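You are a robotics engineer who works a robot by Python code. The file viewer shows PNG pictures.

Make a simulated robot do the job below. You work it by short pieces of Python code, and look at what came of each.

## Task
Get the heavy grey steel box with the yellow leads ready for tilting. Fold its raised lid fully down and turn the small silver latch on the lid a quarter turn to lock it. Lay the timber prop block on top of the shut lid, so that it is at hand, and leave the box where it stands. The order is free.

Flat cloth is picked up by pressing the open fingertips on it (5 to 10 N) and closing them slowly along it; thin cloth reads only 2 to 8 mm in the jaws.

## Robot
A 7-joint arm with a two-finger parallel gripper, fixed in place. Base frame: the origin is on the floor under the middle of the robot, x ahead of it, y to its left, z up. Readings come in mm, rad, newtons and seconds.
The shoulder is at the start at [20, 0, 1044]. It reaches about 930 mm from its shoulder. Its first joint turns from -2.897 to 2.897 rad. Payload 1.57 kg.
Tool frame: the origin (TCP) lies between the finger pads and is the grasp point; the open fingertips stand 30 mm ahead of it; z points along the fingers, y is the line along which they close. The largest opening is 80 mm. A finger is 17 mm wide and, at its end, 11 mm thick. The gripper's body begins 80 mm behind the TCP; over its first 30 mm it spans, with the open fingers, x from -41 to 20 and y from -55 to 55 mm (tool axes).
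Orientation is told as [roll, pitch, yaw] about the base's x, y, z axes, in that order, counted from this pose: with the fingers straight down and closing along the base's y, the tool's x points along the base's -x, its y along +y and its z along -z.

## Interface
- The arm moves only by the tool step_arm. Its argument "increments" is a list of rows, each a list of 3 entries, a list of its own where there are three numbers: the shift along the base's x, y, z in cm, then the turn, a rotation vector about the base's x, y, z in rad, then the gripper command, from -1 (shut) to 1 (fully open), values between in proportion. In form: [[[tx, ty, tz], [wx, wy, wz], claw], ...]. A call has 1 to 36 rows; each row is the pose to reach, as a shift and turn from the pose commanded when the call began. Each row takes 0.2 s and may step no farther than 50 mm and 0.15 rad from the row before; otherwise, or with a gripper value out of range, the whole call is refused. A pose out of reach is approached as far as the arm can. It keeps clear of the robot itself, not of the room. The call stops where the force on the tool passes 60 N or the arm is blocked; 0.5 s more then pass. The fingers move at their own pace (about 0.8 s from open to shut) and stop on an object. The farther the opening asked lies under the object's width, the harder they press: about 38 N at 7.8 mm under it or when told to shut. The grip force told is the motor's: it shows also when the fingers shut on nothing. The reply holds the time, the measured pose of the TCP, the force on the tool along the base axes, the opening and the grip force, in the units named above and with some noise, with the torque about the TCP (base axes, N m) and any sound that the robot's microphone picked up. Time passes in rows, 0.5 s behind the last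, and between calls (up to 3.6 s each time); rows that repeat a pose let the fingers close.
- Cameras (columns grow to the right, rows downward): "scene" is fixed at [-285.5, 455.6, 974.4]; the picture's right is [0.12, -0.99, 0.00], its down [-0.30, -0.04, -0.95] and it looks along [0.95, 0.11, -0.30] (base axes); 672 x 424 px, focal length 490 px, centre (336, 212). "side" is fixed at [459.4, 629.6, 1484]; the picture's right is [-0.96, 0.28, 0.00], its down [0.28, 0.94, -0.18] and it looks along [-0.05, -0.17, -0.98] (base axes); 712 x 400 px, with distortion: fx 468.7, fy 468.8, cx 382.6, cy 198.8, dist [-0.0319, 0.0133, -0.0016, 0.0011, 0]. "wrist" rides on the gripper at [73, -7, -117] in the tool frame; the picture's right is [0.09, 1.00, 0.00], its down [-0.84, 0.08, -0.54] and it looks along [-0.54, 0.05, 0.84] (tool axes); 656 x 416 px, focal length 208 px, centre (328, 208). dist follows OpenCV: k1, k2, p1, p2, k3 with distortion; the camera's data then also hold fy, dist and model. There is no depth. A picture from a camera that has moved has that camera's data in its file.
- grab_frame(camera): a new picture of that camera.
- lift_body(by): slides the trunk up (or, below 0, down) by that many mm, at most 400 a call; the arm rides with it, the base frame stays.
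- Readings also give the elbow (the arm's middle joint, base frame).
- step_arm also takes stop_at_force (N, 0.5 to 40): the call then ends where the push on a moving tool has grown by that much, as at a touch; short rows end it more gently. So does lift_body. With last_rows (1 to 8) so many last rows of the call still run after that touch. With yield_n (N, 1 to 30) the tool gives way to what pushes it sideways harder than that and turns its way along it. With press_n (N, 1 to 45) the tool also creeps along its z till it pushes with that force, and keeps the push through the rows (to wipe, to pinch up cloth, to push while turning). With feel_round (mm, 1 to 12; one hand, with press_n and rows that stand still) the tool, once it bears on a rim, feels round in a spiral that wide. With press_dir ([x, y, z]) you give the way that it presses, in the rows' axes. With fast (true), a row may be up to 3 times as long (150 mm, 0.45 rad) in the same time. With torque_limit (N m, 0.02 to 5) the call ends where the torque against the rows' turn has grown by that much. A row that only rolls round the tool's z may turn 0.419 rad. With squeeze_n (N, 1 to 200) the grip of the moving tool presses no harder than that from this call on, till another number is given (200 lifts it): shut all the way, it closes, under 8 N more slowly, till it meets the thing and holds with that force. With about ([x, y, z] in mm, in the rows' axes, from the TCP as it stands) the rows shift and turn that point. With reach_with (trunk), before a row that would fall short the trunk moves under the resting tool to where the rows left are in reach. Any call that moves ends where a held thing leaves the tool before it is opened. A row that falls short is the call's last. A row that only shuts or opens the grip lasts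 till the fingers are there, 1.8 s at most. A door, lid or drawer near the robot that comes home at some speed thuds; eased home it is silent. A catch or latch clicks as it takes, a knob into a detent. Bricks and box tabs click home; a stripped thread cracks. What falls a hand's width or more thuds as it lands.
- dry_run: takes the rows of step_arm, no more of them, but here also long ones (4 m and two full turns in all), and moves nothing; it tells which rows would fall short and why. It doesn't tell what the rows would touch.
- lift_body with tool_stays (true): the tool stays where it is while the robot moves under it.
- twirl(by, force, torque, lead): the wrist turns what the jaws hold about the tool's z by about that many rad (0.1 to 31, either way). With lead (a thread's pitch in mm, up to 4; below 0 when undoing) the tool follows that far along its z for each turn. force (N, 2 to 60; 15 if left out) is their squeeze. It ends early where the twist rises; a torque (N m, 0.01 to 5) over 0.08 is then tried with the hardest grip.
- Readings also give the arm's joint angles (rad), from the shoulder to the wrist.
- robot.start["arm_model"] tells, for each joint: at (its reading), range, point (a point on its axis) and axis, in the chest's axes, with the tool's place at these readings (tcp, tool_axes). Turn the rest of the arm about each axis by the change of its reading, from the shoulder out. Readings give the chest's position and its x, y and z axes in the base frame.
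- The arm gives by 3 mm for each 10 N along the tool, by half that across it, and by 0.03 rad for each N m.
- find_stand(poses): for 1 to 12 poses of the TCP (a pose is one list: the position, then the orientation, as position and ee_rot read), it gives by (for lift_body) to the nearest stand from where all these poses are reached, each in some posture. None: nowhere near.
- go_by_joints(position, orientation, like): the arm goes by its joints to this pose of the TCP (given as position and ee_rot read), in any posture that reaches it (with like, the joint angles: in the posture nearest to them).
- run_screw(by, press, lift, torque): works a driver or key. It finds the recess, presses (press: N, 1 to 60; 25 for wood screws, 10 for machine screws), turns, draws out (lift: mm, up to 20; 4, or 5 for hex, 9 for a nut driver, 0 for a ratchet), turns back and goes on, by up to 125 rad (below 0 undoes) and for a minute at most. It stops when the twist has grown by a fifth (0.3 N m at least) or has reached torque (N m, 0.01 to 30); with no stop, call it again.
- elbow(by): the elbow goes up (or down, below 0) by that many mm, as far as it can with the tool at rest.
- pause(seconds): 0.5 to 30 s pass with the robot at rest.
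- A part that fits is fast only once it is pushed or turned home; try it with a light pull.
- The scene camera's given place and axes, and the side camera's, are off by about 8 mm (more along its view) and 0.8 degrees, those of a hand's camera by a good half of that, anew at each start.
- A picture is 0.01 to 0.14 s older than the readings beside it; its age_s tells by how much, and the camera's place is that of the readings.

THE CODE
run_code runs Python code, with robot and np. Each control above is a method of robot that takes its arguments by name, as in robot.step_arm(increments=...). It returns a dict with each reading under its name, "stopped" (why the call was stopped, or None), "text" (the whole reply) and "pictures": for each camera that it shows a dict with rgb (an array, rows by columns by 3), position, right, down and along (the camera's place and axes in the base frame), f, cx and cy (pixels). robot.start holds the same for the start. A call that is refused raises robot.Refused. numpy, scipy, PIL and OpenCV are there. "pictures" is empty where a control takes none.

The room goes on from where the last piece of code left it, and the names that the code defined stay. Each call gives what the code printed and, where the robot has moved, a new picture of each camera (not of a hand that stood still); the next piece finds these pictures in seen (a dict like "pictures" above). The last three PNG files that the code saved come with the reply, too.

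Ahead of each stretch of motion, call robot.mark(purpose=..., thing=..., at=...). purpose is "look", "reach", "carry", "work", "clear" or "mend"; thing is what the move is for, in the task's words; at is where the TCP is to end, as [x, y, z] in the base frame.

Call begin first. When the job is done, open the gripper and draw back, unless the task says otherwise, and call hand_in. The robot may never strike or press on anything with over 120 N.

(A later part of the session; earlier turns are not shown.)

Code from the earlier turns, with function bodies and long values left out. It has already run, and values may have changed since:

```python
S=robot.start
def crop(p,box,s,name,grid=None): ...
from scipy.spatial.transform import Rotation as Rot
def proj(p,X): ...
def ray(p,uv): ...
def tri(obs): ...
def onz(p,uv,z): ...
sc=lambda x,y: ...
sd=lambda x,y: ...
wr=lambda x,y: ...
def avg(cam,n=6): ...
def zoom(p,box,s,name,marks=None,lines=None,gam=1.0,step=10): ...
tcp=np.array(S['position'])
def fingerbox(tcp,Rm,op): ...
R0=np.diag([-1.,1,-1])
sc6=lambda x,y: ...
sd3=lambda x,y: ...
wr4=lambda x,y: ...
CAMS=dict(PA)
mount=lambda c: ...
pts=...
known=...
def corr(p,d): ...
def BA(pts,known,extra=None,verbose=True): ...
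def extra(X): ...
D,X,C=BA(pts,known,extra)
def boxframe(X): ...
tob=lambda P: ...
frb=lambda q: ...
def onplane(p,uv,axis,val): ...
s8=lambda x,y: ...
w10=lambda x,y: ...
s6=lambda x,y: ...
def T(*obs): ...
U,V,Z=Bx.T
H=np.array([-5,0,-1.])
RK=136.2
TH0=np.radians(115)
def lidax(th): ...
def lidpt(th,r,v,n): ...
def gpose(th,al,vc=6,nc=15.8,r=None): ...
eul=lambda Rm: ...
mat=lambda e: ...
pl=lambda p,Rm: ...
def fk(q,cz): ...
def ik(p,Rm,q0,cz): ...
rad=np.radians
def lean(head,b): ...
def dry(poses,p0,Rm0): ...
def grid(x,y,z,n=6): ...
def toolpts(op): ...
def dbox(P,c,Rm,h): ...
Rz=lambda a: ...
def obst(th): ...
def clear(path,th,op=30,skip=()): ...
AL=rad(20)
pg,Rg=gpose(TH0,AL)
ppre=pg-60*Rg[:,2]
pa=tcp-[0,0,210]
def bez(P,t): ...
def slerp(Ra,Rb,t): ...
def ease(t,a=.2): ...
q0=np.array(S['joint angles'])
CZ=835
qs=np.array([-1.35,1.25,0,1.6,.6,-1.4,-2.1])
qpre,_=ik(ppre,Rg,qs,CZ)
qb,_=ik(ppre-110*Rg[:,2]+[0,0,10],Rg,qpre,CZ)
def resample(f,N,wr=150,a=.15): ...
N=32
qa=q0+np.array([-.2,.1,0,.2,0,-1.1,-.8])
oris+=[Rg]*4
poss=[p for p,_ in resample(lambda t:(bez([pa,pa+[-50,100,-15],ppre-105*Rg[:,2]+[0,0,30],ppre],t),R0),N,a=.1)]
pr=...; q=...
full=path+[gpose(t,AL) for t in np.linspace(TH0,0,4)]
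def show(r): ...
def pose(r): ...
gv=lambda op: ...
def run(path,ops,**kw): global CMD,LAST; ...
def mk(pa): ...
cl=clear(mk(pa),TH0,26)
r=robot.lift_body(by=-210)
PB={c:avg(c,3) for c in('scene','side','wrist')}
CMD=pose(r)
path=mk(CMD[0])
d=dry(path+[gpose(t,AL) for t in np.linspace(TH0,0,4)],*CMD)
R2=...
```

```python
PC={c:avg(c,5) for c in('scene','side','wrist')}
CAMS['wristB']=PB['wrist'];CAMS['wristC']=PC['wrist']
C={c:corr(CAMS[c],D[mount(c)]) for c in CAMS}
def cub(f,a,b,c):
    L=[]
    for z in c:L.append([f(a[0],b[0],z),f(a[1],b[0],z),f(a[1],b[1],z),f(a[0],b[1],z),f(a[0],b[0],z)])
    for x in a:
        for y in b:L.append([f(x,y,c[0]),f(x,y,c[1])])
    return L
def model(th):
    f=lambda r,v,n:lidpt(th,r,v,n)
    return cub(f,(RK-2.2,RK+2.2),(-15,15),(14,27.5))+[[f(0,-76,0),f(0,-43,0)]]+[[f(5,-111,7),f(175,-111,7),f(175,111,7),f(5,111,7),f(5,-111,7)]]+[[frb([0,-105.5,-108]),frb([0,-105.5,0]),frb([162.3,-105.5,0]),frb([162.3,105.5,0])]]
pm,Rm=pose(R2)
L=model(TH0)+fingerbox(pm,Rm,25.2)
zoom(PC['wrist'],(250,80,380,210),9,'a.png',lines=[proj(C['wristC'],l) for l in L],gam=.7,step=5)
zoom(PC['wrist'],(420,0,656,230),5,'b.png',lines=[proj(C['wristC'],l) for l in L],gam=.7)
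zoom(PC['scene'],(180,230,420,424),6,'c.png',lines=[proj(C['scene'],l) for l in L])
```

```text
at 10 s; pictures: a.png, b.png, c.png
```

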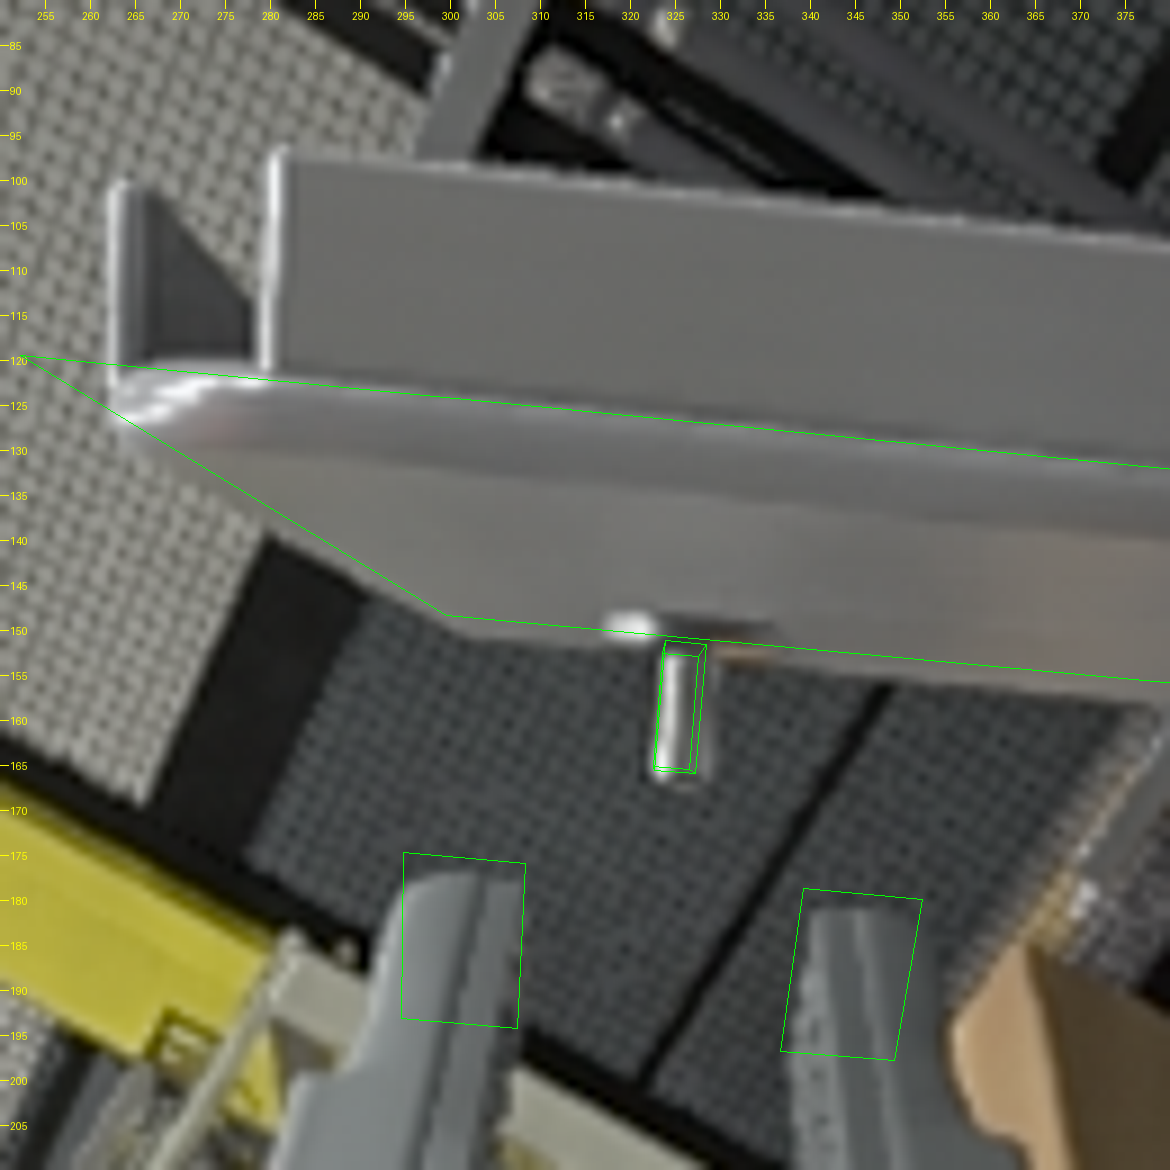

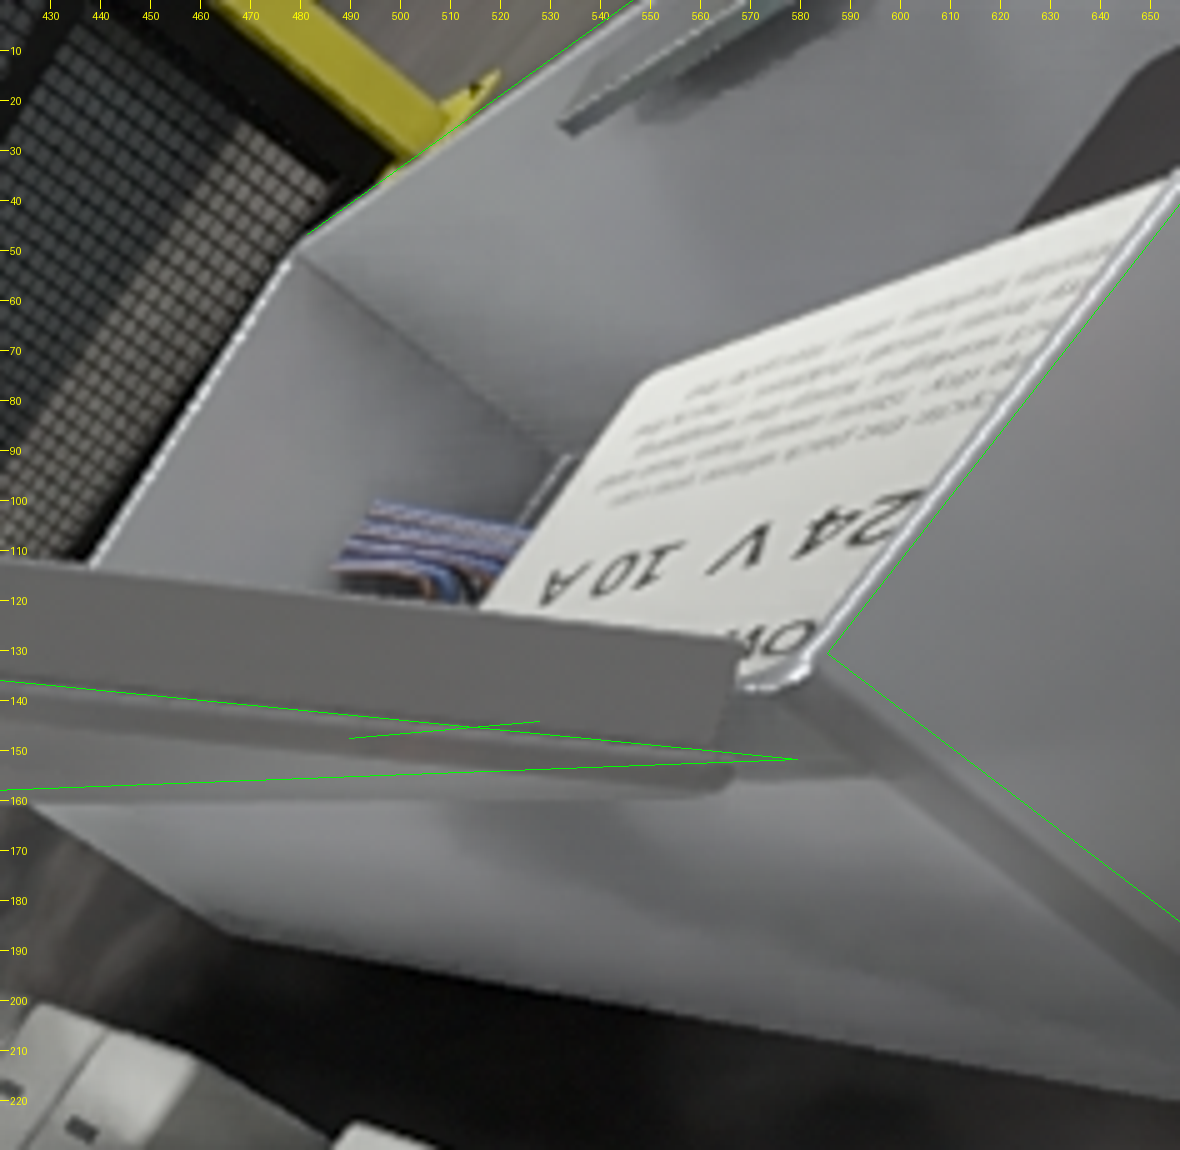

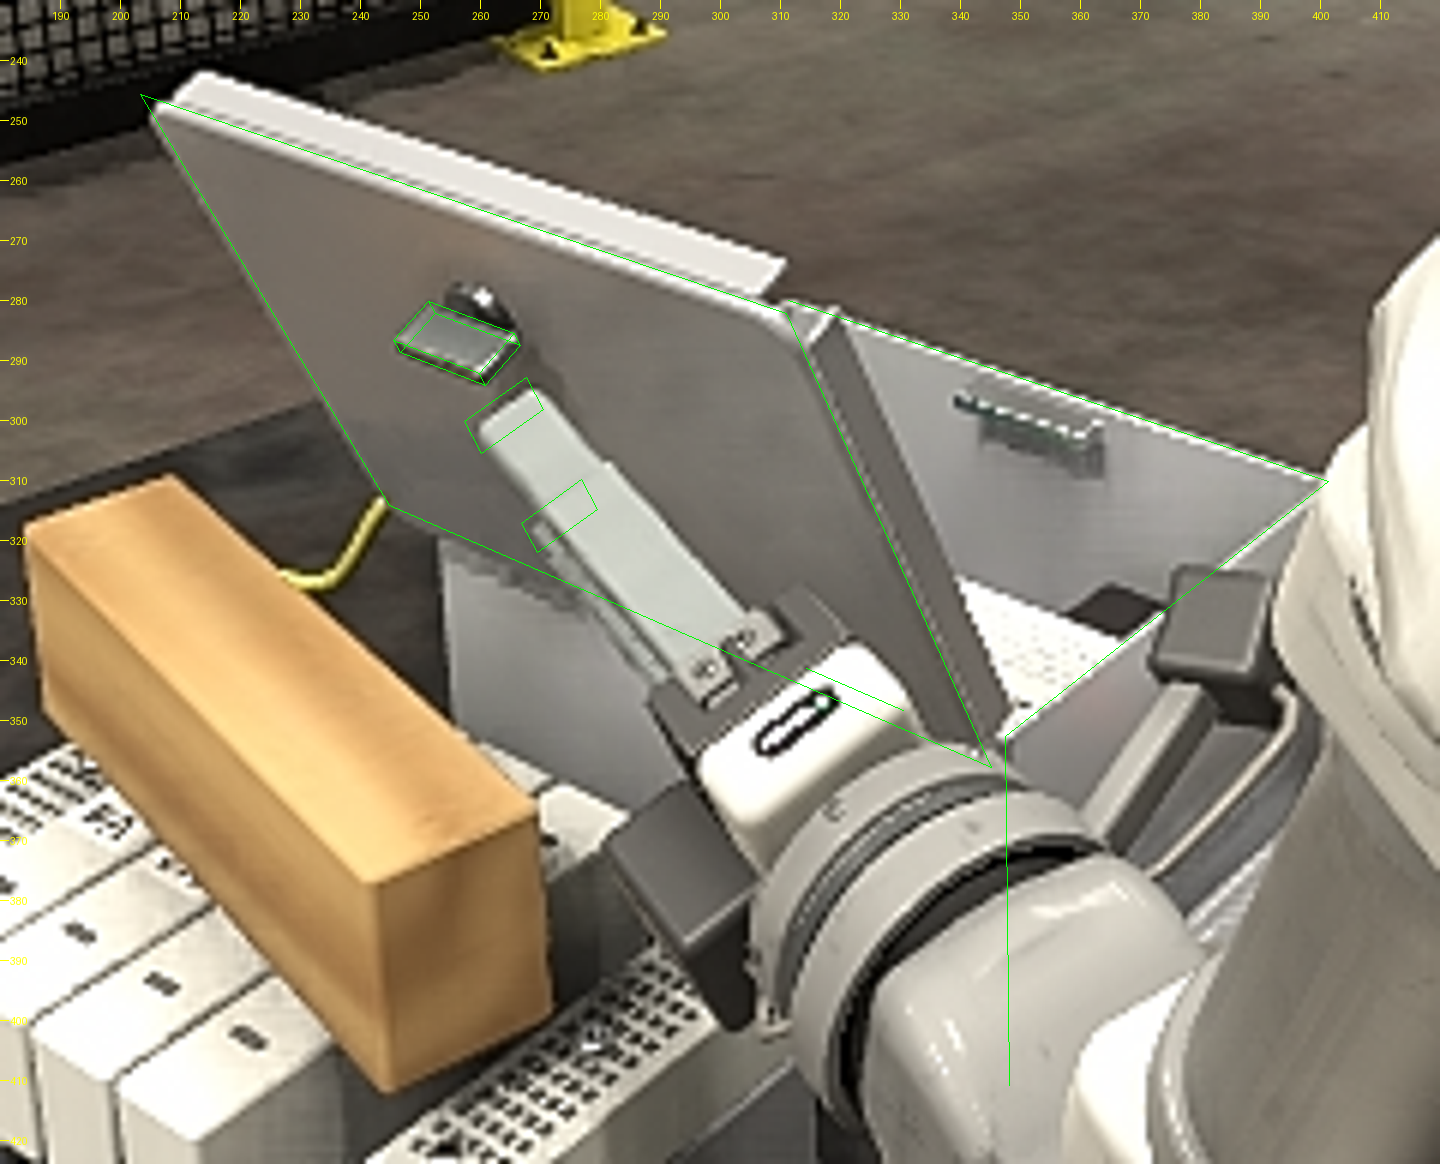

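```python
print(proj(C['wristB'],[lidpt(TH0,0,v,0) for v in(-76,-43,43,76)]))
zoom(PB['wrist'],(330,120,620,330),5,'a.png',marks=proj(C['wristB'],[lidpt(TH0,0,v,0) for v in(-76,-43,43,76)]+[X[n] for n in('A','B','D','L1in','L2in','K1','K2','h1','h2','K1b','K2b')]),gam=.7)
zoom(PC['side'],(420,100,570,290),6,'b.png',lines=[proj(C['side'],l) for l in fingerbox(pm,Rm,25.2)],gam=.7)
zoom(PC['wrist'],(290,130,360,190),18,'c.png',gam=.7,step=5)
```

```text
[[438.93858947 186.62356116]
 [450.50867037 196.42798391]
 [477.79798071 219.55279499]
 [487.3006823  227.60533191]]
at 10 s; pictures: a.png, b.png, c.png
```

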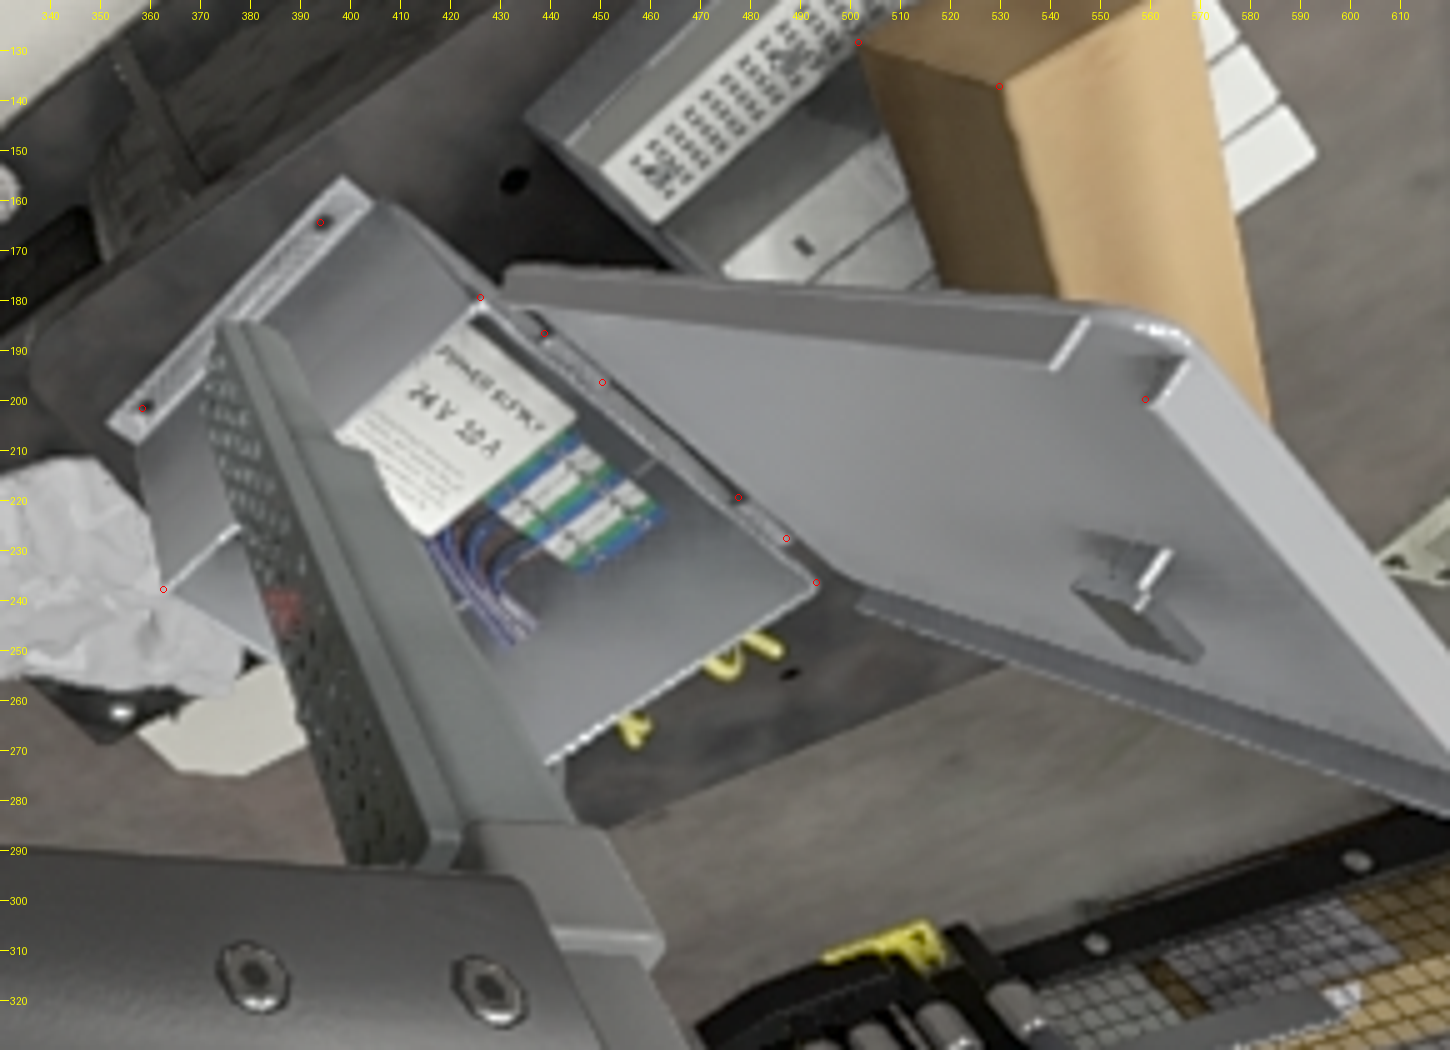

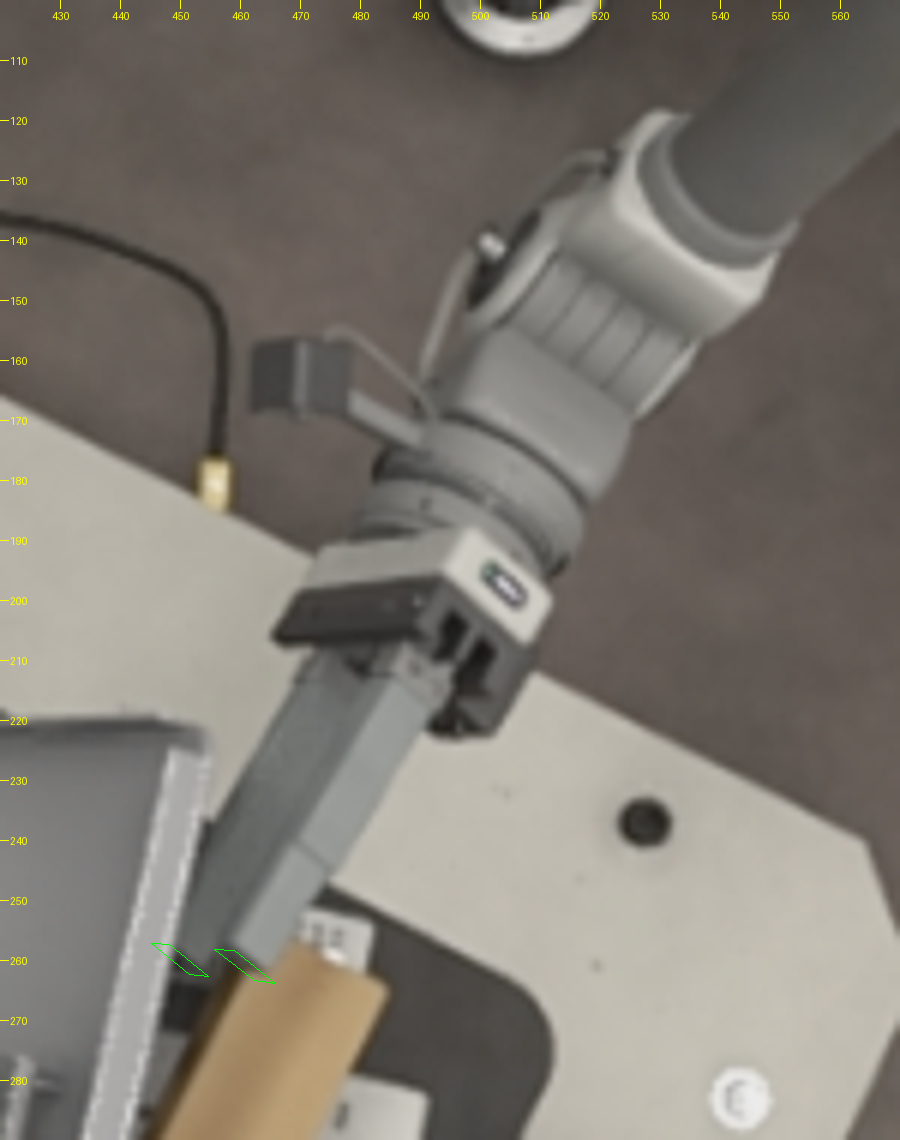

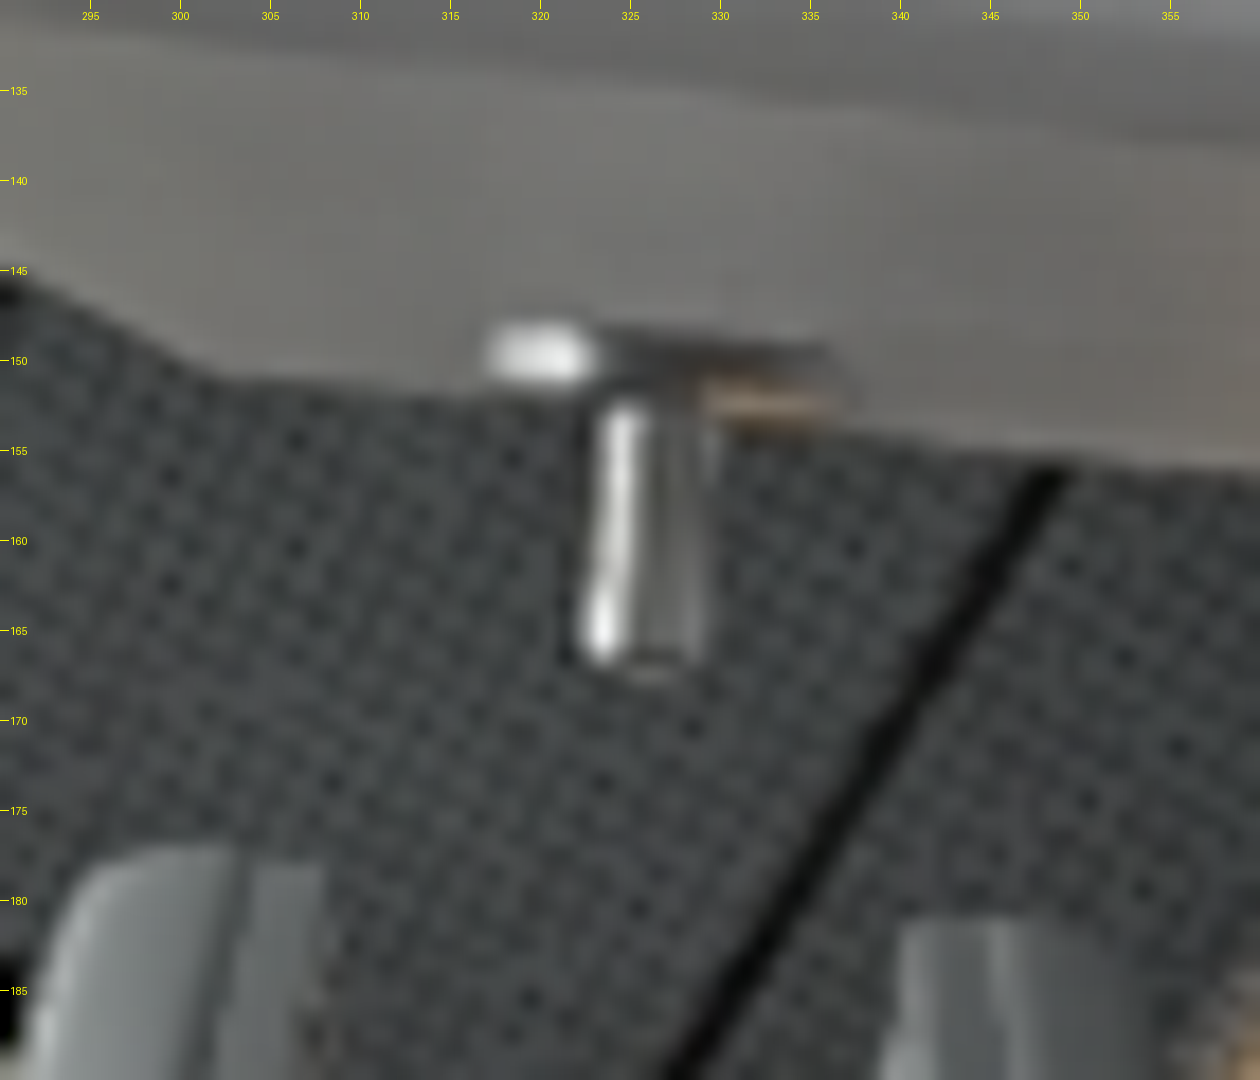

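```python
wB=lambda x,y:('wristB',(330+x/5,120+y/5));wCa=lambda x,y:('wristC',(250+x/9,80+y/9));wCb=lambda x,y:('wristC',(420+x/5,y/5))
p2={k:list(v) for k,v in pts.items()}
for k,o in dict(h1=wB(323,222),h2=wB(145,408),B=wB(161,592),D=wB(818,588),A=wB(482,302),L2in=wB(1150,405),K2=wB(1002,88),K2b=wB(858,43),duct1=wB(655,222),duct2=wB(601,170),plc1=wB(1317,155),bolt4=wB(122,712)).items():p2[k].append(o)
p2['L2in'].append(wCa(112,183));p2['A'].append(wCb(812,668))
p2['C']=[sd(113,625),wCb(298,246)]
p2['kn1']=[('side',s8(275,228)),('wrist',w10(183,305)),wB(548,341)]
p2['kn3']=[('side',s8(163,682)),('wrist',w10(478,562)),wB(740,507)]
p2['kn4']=[('side',s8(133,810)),('wrist',w10(552,622)),wB(789,543)]
p2['ssi']=[sc6(776,310),('wrist',w10(563,180)),wB(1053,368),wCa(274,152)]
p2['sbi']=[wCb(742,638),wB(493,302)]
p2['stem']=[('side',s8(478,568)),('wrist',w10(830,472)),wB(1168,553)]
p2['wtip']=[('wristC',(325.8,167)),('scene',(260.4,293))]
p2['wbase']=[('wristC',(326.6,152.5)),('scene',(266.2,287))]
k2=known+[('wristC',(308.3,178),pm+Rm@[7,-12.6,30],1.),('wristC',(340,181),pm+Rm@[7,12.6,30],1.),('scene',(263.9,298.9),pm+Rm@[0,-18,30],1.),('side',(460.6,260.6),pm+Rm@[0,-18,30],1.)]
ex2=lambda X:extra(X)+[X['A'][2]-X['C'][2]]
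D2,X2,C2=BA(p2,k2,ex2,verbose=False)
for m in D2:print(m,D2[m][:3].round(1),np.degrees(D2[m][3:]).round(2))
rr,nn=lidax(TH0)
for n in['A','B','C','D','kn1','kn3','kn4','L1in','L2in','ssi','sbi','stem','wtip','wbase','K1','K2','K4','K1b','K2b','plc1','plc2']:
    w=X2[n]-frb(H);print(n,tob(X2[n]).round(1),'r,n',round(w@rr,1),round(w@nn,1),max(np.abs(proj(C2[c],X2[n])[0]-uv).max() for c,uv in p2[n]).round(1))
for c,uv,Xk,s_ in k2:print(c,(proj(C2[c],Xk)[0]-uv).round(1))
```

```text
scene [ 1.8  4.4 22.1] [-0.19 -0.21  0.94]
side [ 0.1 -2.1 -6.6] [ 0.14 -0.27  0.43]
wrist [  3.   -2.3 -10.6] [ 0.02  0.07 -0.35]
A [  -0.8 -105.7    1.3] r,n 0.3 -4.7 1.1
B [ 161.5 -104.9    1. ] r,n -68.6 -151.7 0.7
C [160.2 105.9   1. ] r,n -68.0 -150.6 0.2
D [ -0.8 105.6   1.7] r,n 0.7 -5.0 0.5
kn1 [ -5.7 -74.8   0.8] r,n 1.9 -0.1 0.5
kn3 [-5.2 43.6  1.8] r,n 2.7 -1.0 0.4
kn4 [-6.2 76.   1.2] r,n 2.5 0.1 0.3
L1in [-72.9 101.4 159.2] r,n 173.9 -6.2 0.5
L2in [-72.7 -99.1 159.1] r,n 173.7 -6.3 0.4
ssi [ -68.  -109.   148.8] r,n 162.4 -6.2 0.4
sbi [  -4.5 -108.6   12.9] r,n 12.4 -6.3 0.9
stem [-6.650e+01  1.000e-01  1.239e+02] r,n 139.2 3.0 0.6
wtip [-86.9 -13.1 110.2] r,n 135.3 27.2 0.4
wbase [-74.9 -13.7 116. ] r,n 135.6 13.9 0.2
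K1 [-169.6  -59.3   37. ] r,n 104.0 133.1 0.7
K2 [-128.6  -68.2   37.2] r,n 86.8 95.9 0.5
K4 [-122.7  131.    37.7] r,n 84.8 90.3 1.0
K1b [-169.8  -56.8  -20. ] r,n 52.4 157.4 0.2
K2b [-128.7  -67.8  -18.2] r,n 36.7 119.4 0.4
plc1 [-203.2   91.3  -22.3] r,n 64.5 188.7 0.7
plc2 [-203.1  -31.   -22.9] r,n 63.9 188.8 0.4
scene [ 0.8 -0.2]
scene [ 0.2 -0.1]
side [1.1 0.2]
side [-0.3  0.3]
wrist [2. 2.]
wrist [-1.1  1.8]
wristC [-0.1  1.1]
wristC [-1.2  0.9]
scene [0.6 0.6]
side [-0.5  0.5]
at 10 s; pictures: none, as the robot has not moved
```

```python
D=D2;X=X2;C=C2
H=np.array([-5.8,0,0.6]);RK=133.8
pg,Rg=gpose(TH0,AL,vc=8,nc=14.8)
robot.mark(purpose='reach',thing='silver latch on the lid',at=[float(a) for a in pg])
def line(a,b,n,ez=.25): return [(a[0]+(b[0]-a[0])*ease(i/n,ez),slerp(a[1],b[1],ease(i/n,ez))) for i in range(1,n+1)]
r=run(line(CMD,(pg,Rg),8),20,stop_at_force=5)
if not r['stopped']:
    r=run([CMD]*3,0)
```

```text
time: 13.3
position: [350.1, 644.7, 636.5]
ee_rot: [-1.732, 0.402, 2.216]
ft_force: [-0.1, 0.6, 0.1]
moment: [-0.01, -0.01, 0.01]
opening: 20.0
grasp_force: 0.0
joint angles: [-1.614, 1.391, -0.522, 1.422, 0.885, -1.108, -1.902]
elbow: [21.4, 359.5, 872.7]
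joints allow a turn about the tool's z of: [6.283, -1.222]
trunk travel left (down, up): [-14.0, 466.0]
chest position: [-0.3, -0.9, 834.8]
chest axes: [[1.0, 0.0, 0.0], [0.0, 1.0, 0.0], [0.0, 0.0, 1.0]]
err [-0.2  0.5  0.5] [ 0.007  0.002 -0.001]
time: 14.5
position: [350.5, 644.5, 636.2]
ee_rot: [-1.733, 0.402, 2.216]
ft_force: [-0.3, 0.0, 0.2]
mean force: [-0.06, 0.07, 0.67]
moment: [0.02, -0.03, 0.0]
opening: 5.9
grasp_force: 38.3
joint angles: [-1.614, 1.391, -0.524, 1.426, 0.883, -1.112, -1.899]
elbow: [19.1, 360.6, 869.2]
joints allow a turn about the tool's z of: [6.283, -1.222]
trunk travel left (down, up): [-14.0, 466.0]
chest position: [-0.3, -0.9, 834.8]
chest axes: [[1.0, 0.0, 0.0], [0.0, 1.0, 0.0001], [0.0, -0.0001, 1.0]]
err [0.2 0.3 0.2] [ 0.007  0.001 -0.001]
at 15 s; pictures: scene, wrist, side
```

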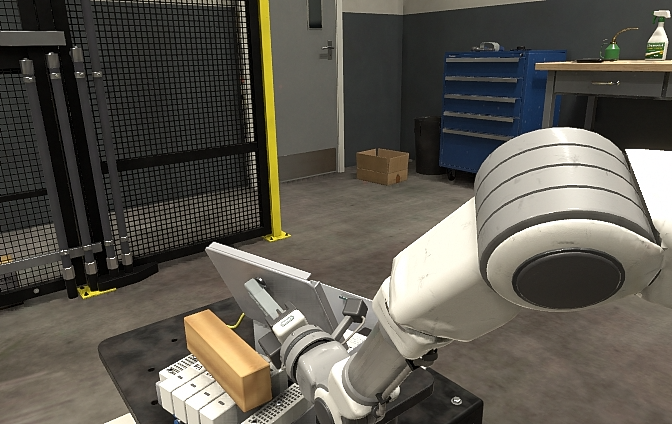

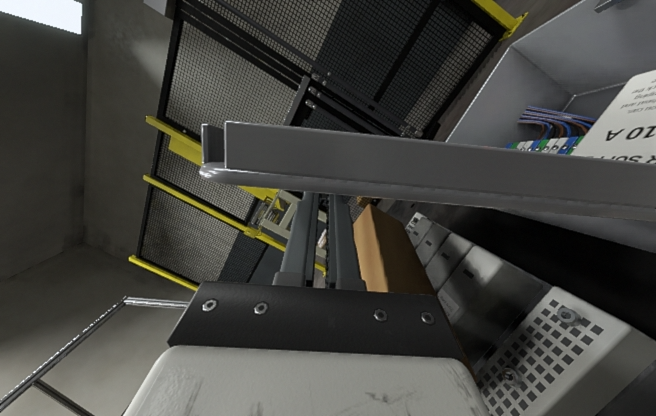

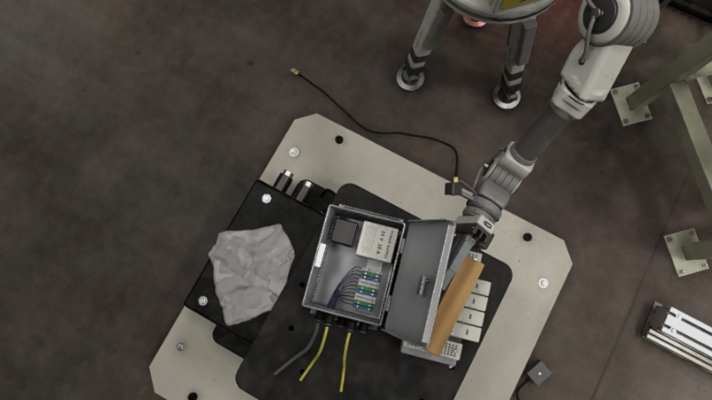

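```python
PG=avg('wrist',3)
def arc(a,b,n,r0=None,r1=None,ez=.15):
    r0=r0 or RK;r1=r1 or r0
    return [gpose(rad(a+(b-a)*ease(i/n,ez)),AL,vc=8,nc=14.8,r=r0+(r1-r0)*ease(i/n,ez)) for i in range(1,n+1)]
def lidf(r,th):
    rr,nn=lidax(rad(th));F=np.array(r['ft_force']);M=np.array(r['moment']);print('F r,v,n',np.round([F@rr,F@V,F@nn],1),'M',np.round([M@rr,M@V,M@nn],2))
d=dry(arc(115,0,30),*CMD);print(d['text'])
assert d['text'].startswith('every row')
robot.mark(purpose='work',thing='lid of the grey steel box',at=[float(a) for a in gpose(0,AL,8,14.8)[0]])
r=run(arc(115,60,15),0);lidf(r,60)
```

```text
every row is in reach
time: 17.8
position: [456.2, 579.0, 660.4]
ee_rot: [-1.378, -0.487, 2.208]
ft_force: [-0.6, -3.2, -8.0]
moment: [-0.02, -0.08, -0.04]
opening: 5.9
grasp_force: 37.8
joint angles: [-1.232, 1.07, -0.302, 1.637, 0.38, -0.885, -0.991]
elbow: [141.2, 307.5, 978.4]
joints allow a turn about the tool's z of: [5.76, -2.793]
trunk travel left (down, up): [-14.0, 466.0]
chest position: [-0.1, -0.7, 834.7]
chest axes: [[1.0, 0.0, -0.0004], [0.0, 1.0, -0.0004], [0.0004, 0.0004, 1.0]]
err [-1.1 -0.9 -0.7] [-0.001 -0.003  0.005]
F r,v,n [-6.4 -3.1 -5. ] M [-0.02 -0.08 -0.04]
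at 18 s; pictures: scene, wrist, side
```

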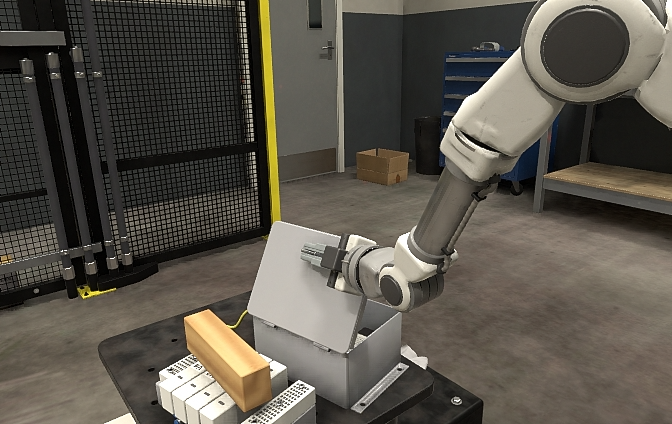

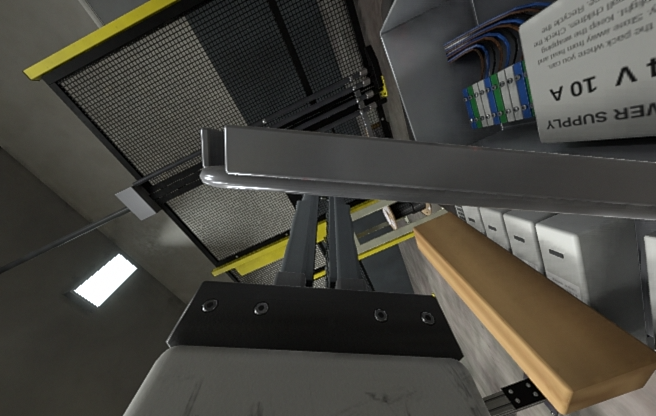

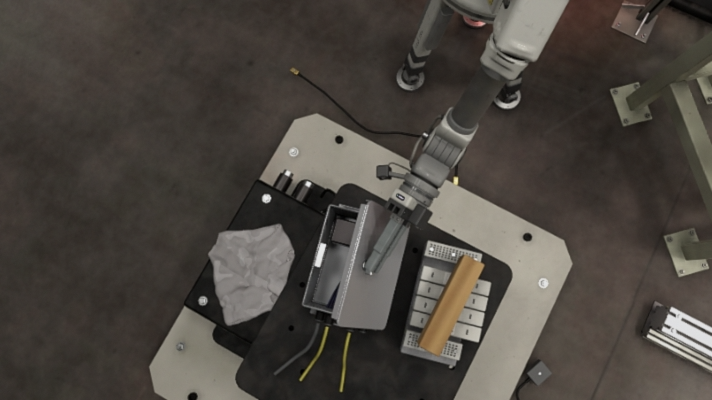

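```python
n=16
path=[gpose(rad(60-56*ease(i/n,.25)),AL,vc=8-1.0*min(1,i/6),nc=14.8,r=RK-1.0*min(1,i/4)-0.8*i/n) for i in range(1,n+1)]
r=run(path,0);lidf(r,4)
```

```text
time: 21.3
position: [536.2, 531.2, 572.8]
ee_rot: [-0.228, -1.212, 1.237]
ft_force: [5.7, -1.6, -4.0]
moment: [-0.16, -0.3, -0.16]
opening: 6.0
grasp_force: 38.0
joint angles: [-0.618, 1.204, 0.152, 1.461, -0.382, -0.724, -0.042]
elbow: [301.3, 206.5, 932.5]
joints allow a turn about the tool's z of: [5.236, -4.712]
trunk travel left (down, up): [-14.0, 466.0]
chest position: [-0.1, -0.8, 834.8]
chest axes: [[1.0, 0.0, -0.0004], [0.0, 1.0, -0.0002], [0.0004, 0.0002, 1.0]]
err [ 1.4 -0.9  1.9] [-0.006 -0.008 -0.007]
F r,v,n [ 5.4  1.6 -4.4] M [ 0.01 -0.34 -0.16]
at 21 s; pictures: scene, wrist, side
```

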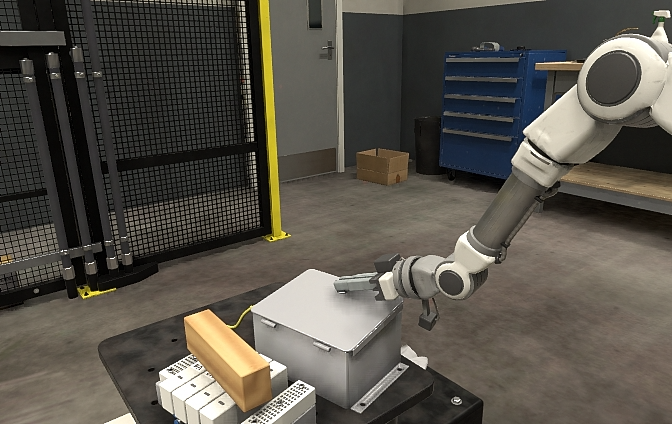

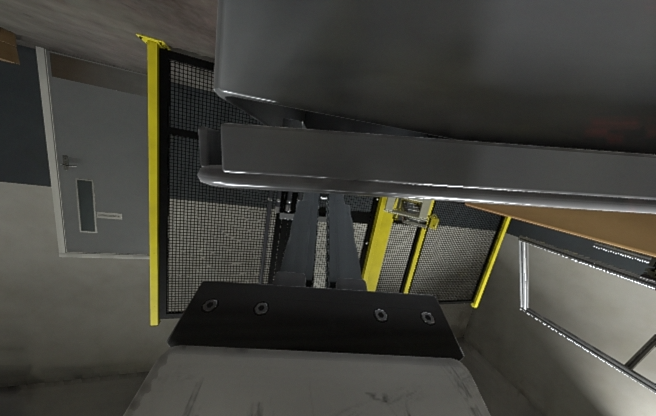

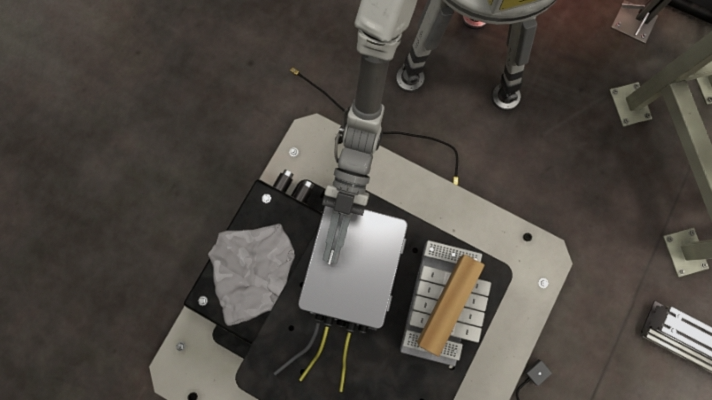

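```python
ths=[3.3,2.4,1.6,1.0,.5,.1,-.3,-.7,-1.1,-1.5,-1.9,-2.3]
path=[gpose(rad(t),AL,vc=7.3,nc=14.8,r=RK-0.8) for t in ths]
r=run(path,0,stop_at_force=9);lidf(r,0)
pm,Rm=pose(r);print(tob(pm+30*Rm[:,2]+8.5*Rm[:,0]))
```

```text
time: 24.0
position: [540.9, 530.1, 557.9]
ee_rot: [0.074, -1.219, 0.956]
ft_force: [2.5, 0.4, -1.4]
moment: [-0.22, -0.4, -0.06]
opening: 6.0
grasp_force: 38.1
joint angles: [-0.562, 1.251, 0.206, 1.419, -0.478, -0.707, 0.066]
elbow: [313.6, 192.6, 921.2]
joints allow a turn about the tool's z of: [5.236, -4.712]
trunk travel left (down, up): [-14.0, 466.0]
chest position: [-0.2, -0.8, 834.8]
chest axes: [[1.0, 0.0, -0.0002], [0.0, 1.0, -0.0001], [0.0002, 0.0001, 1.0]]
err [1.8 0.2 1.5] [-0.009 -0.012 -0.004]
F r,v,n [ 1.9  1.6 -1.4] M [ 0.02 -0.46 -0.06]
[129.44453364   8.38104995  11.50602315]
at 24 s; pictures: scene, wrist, side
```

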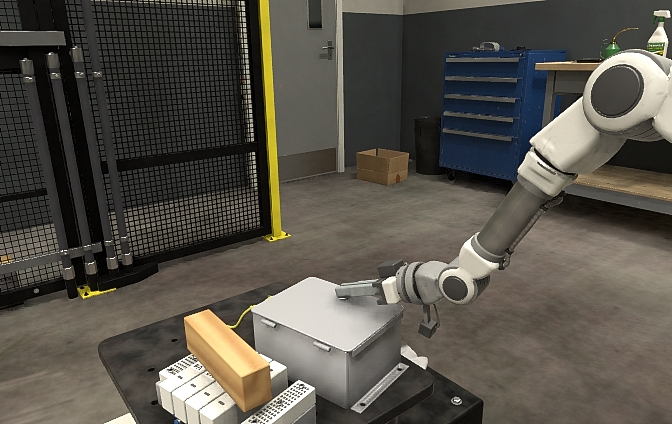

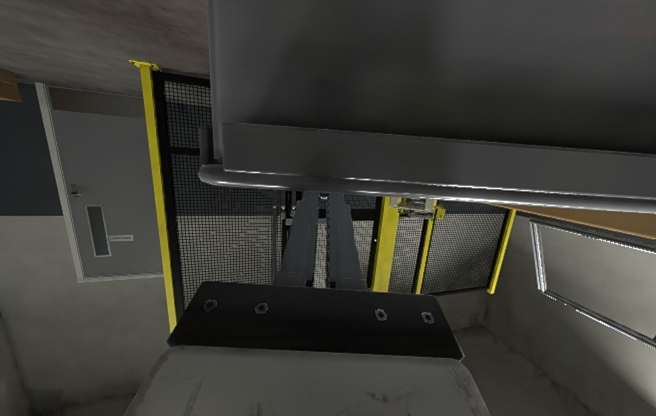

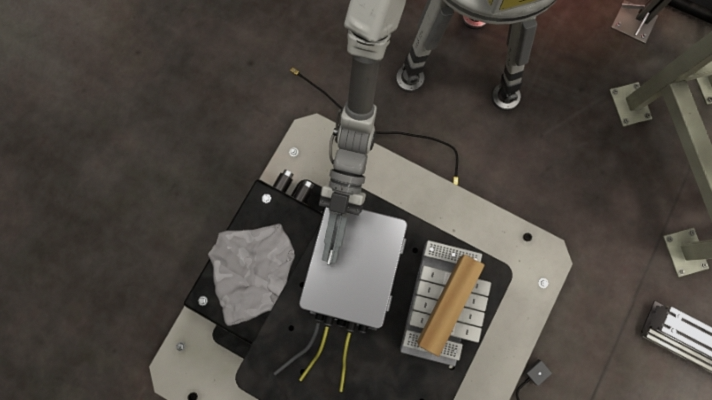

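```python
PD={c:avg(c,5) for c in('scene','side','wrist')}
cw=corr(PD['wrist'],D['wrist'])
def model(th):
    f=lambda r,v,n:lidpt(th,r,v,n)
    return cub(f,(RK-3,RK+3),(-14.5,14.5),(14,27.3))+[[f(5,-111,8),f(173,-111,8),f(173,111,8),f(5,111,8),f(5,-111,8)],[f(10.6,-109,-6.2),f(160.6,-109,-6.2),f(160.6,-109,4)]]+[[frb([-.8,-105.5,-108]),frb([-.8,-105.5,1.2]),frb([161,-105.5,1.2]),frb([161,-105.5,-60])]]
L=model(0)
zoom(PD['wrist'],(170,0,656,260),3,'a.png',lines=[proj(cw,l) for l in L],gam=.7,step=20)
zoom(PD['scene'],(235,260,425,380),7,'b.png',lines=[proj(C['scene'],l) for l in L])
zoom(PD['side'],(290,195,420,340),8,'c.png',lines=[proj(C['side'],l) for l in L])
```

```text
at 24 s; pictures: a.png, b.png, c.png
```

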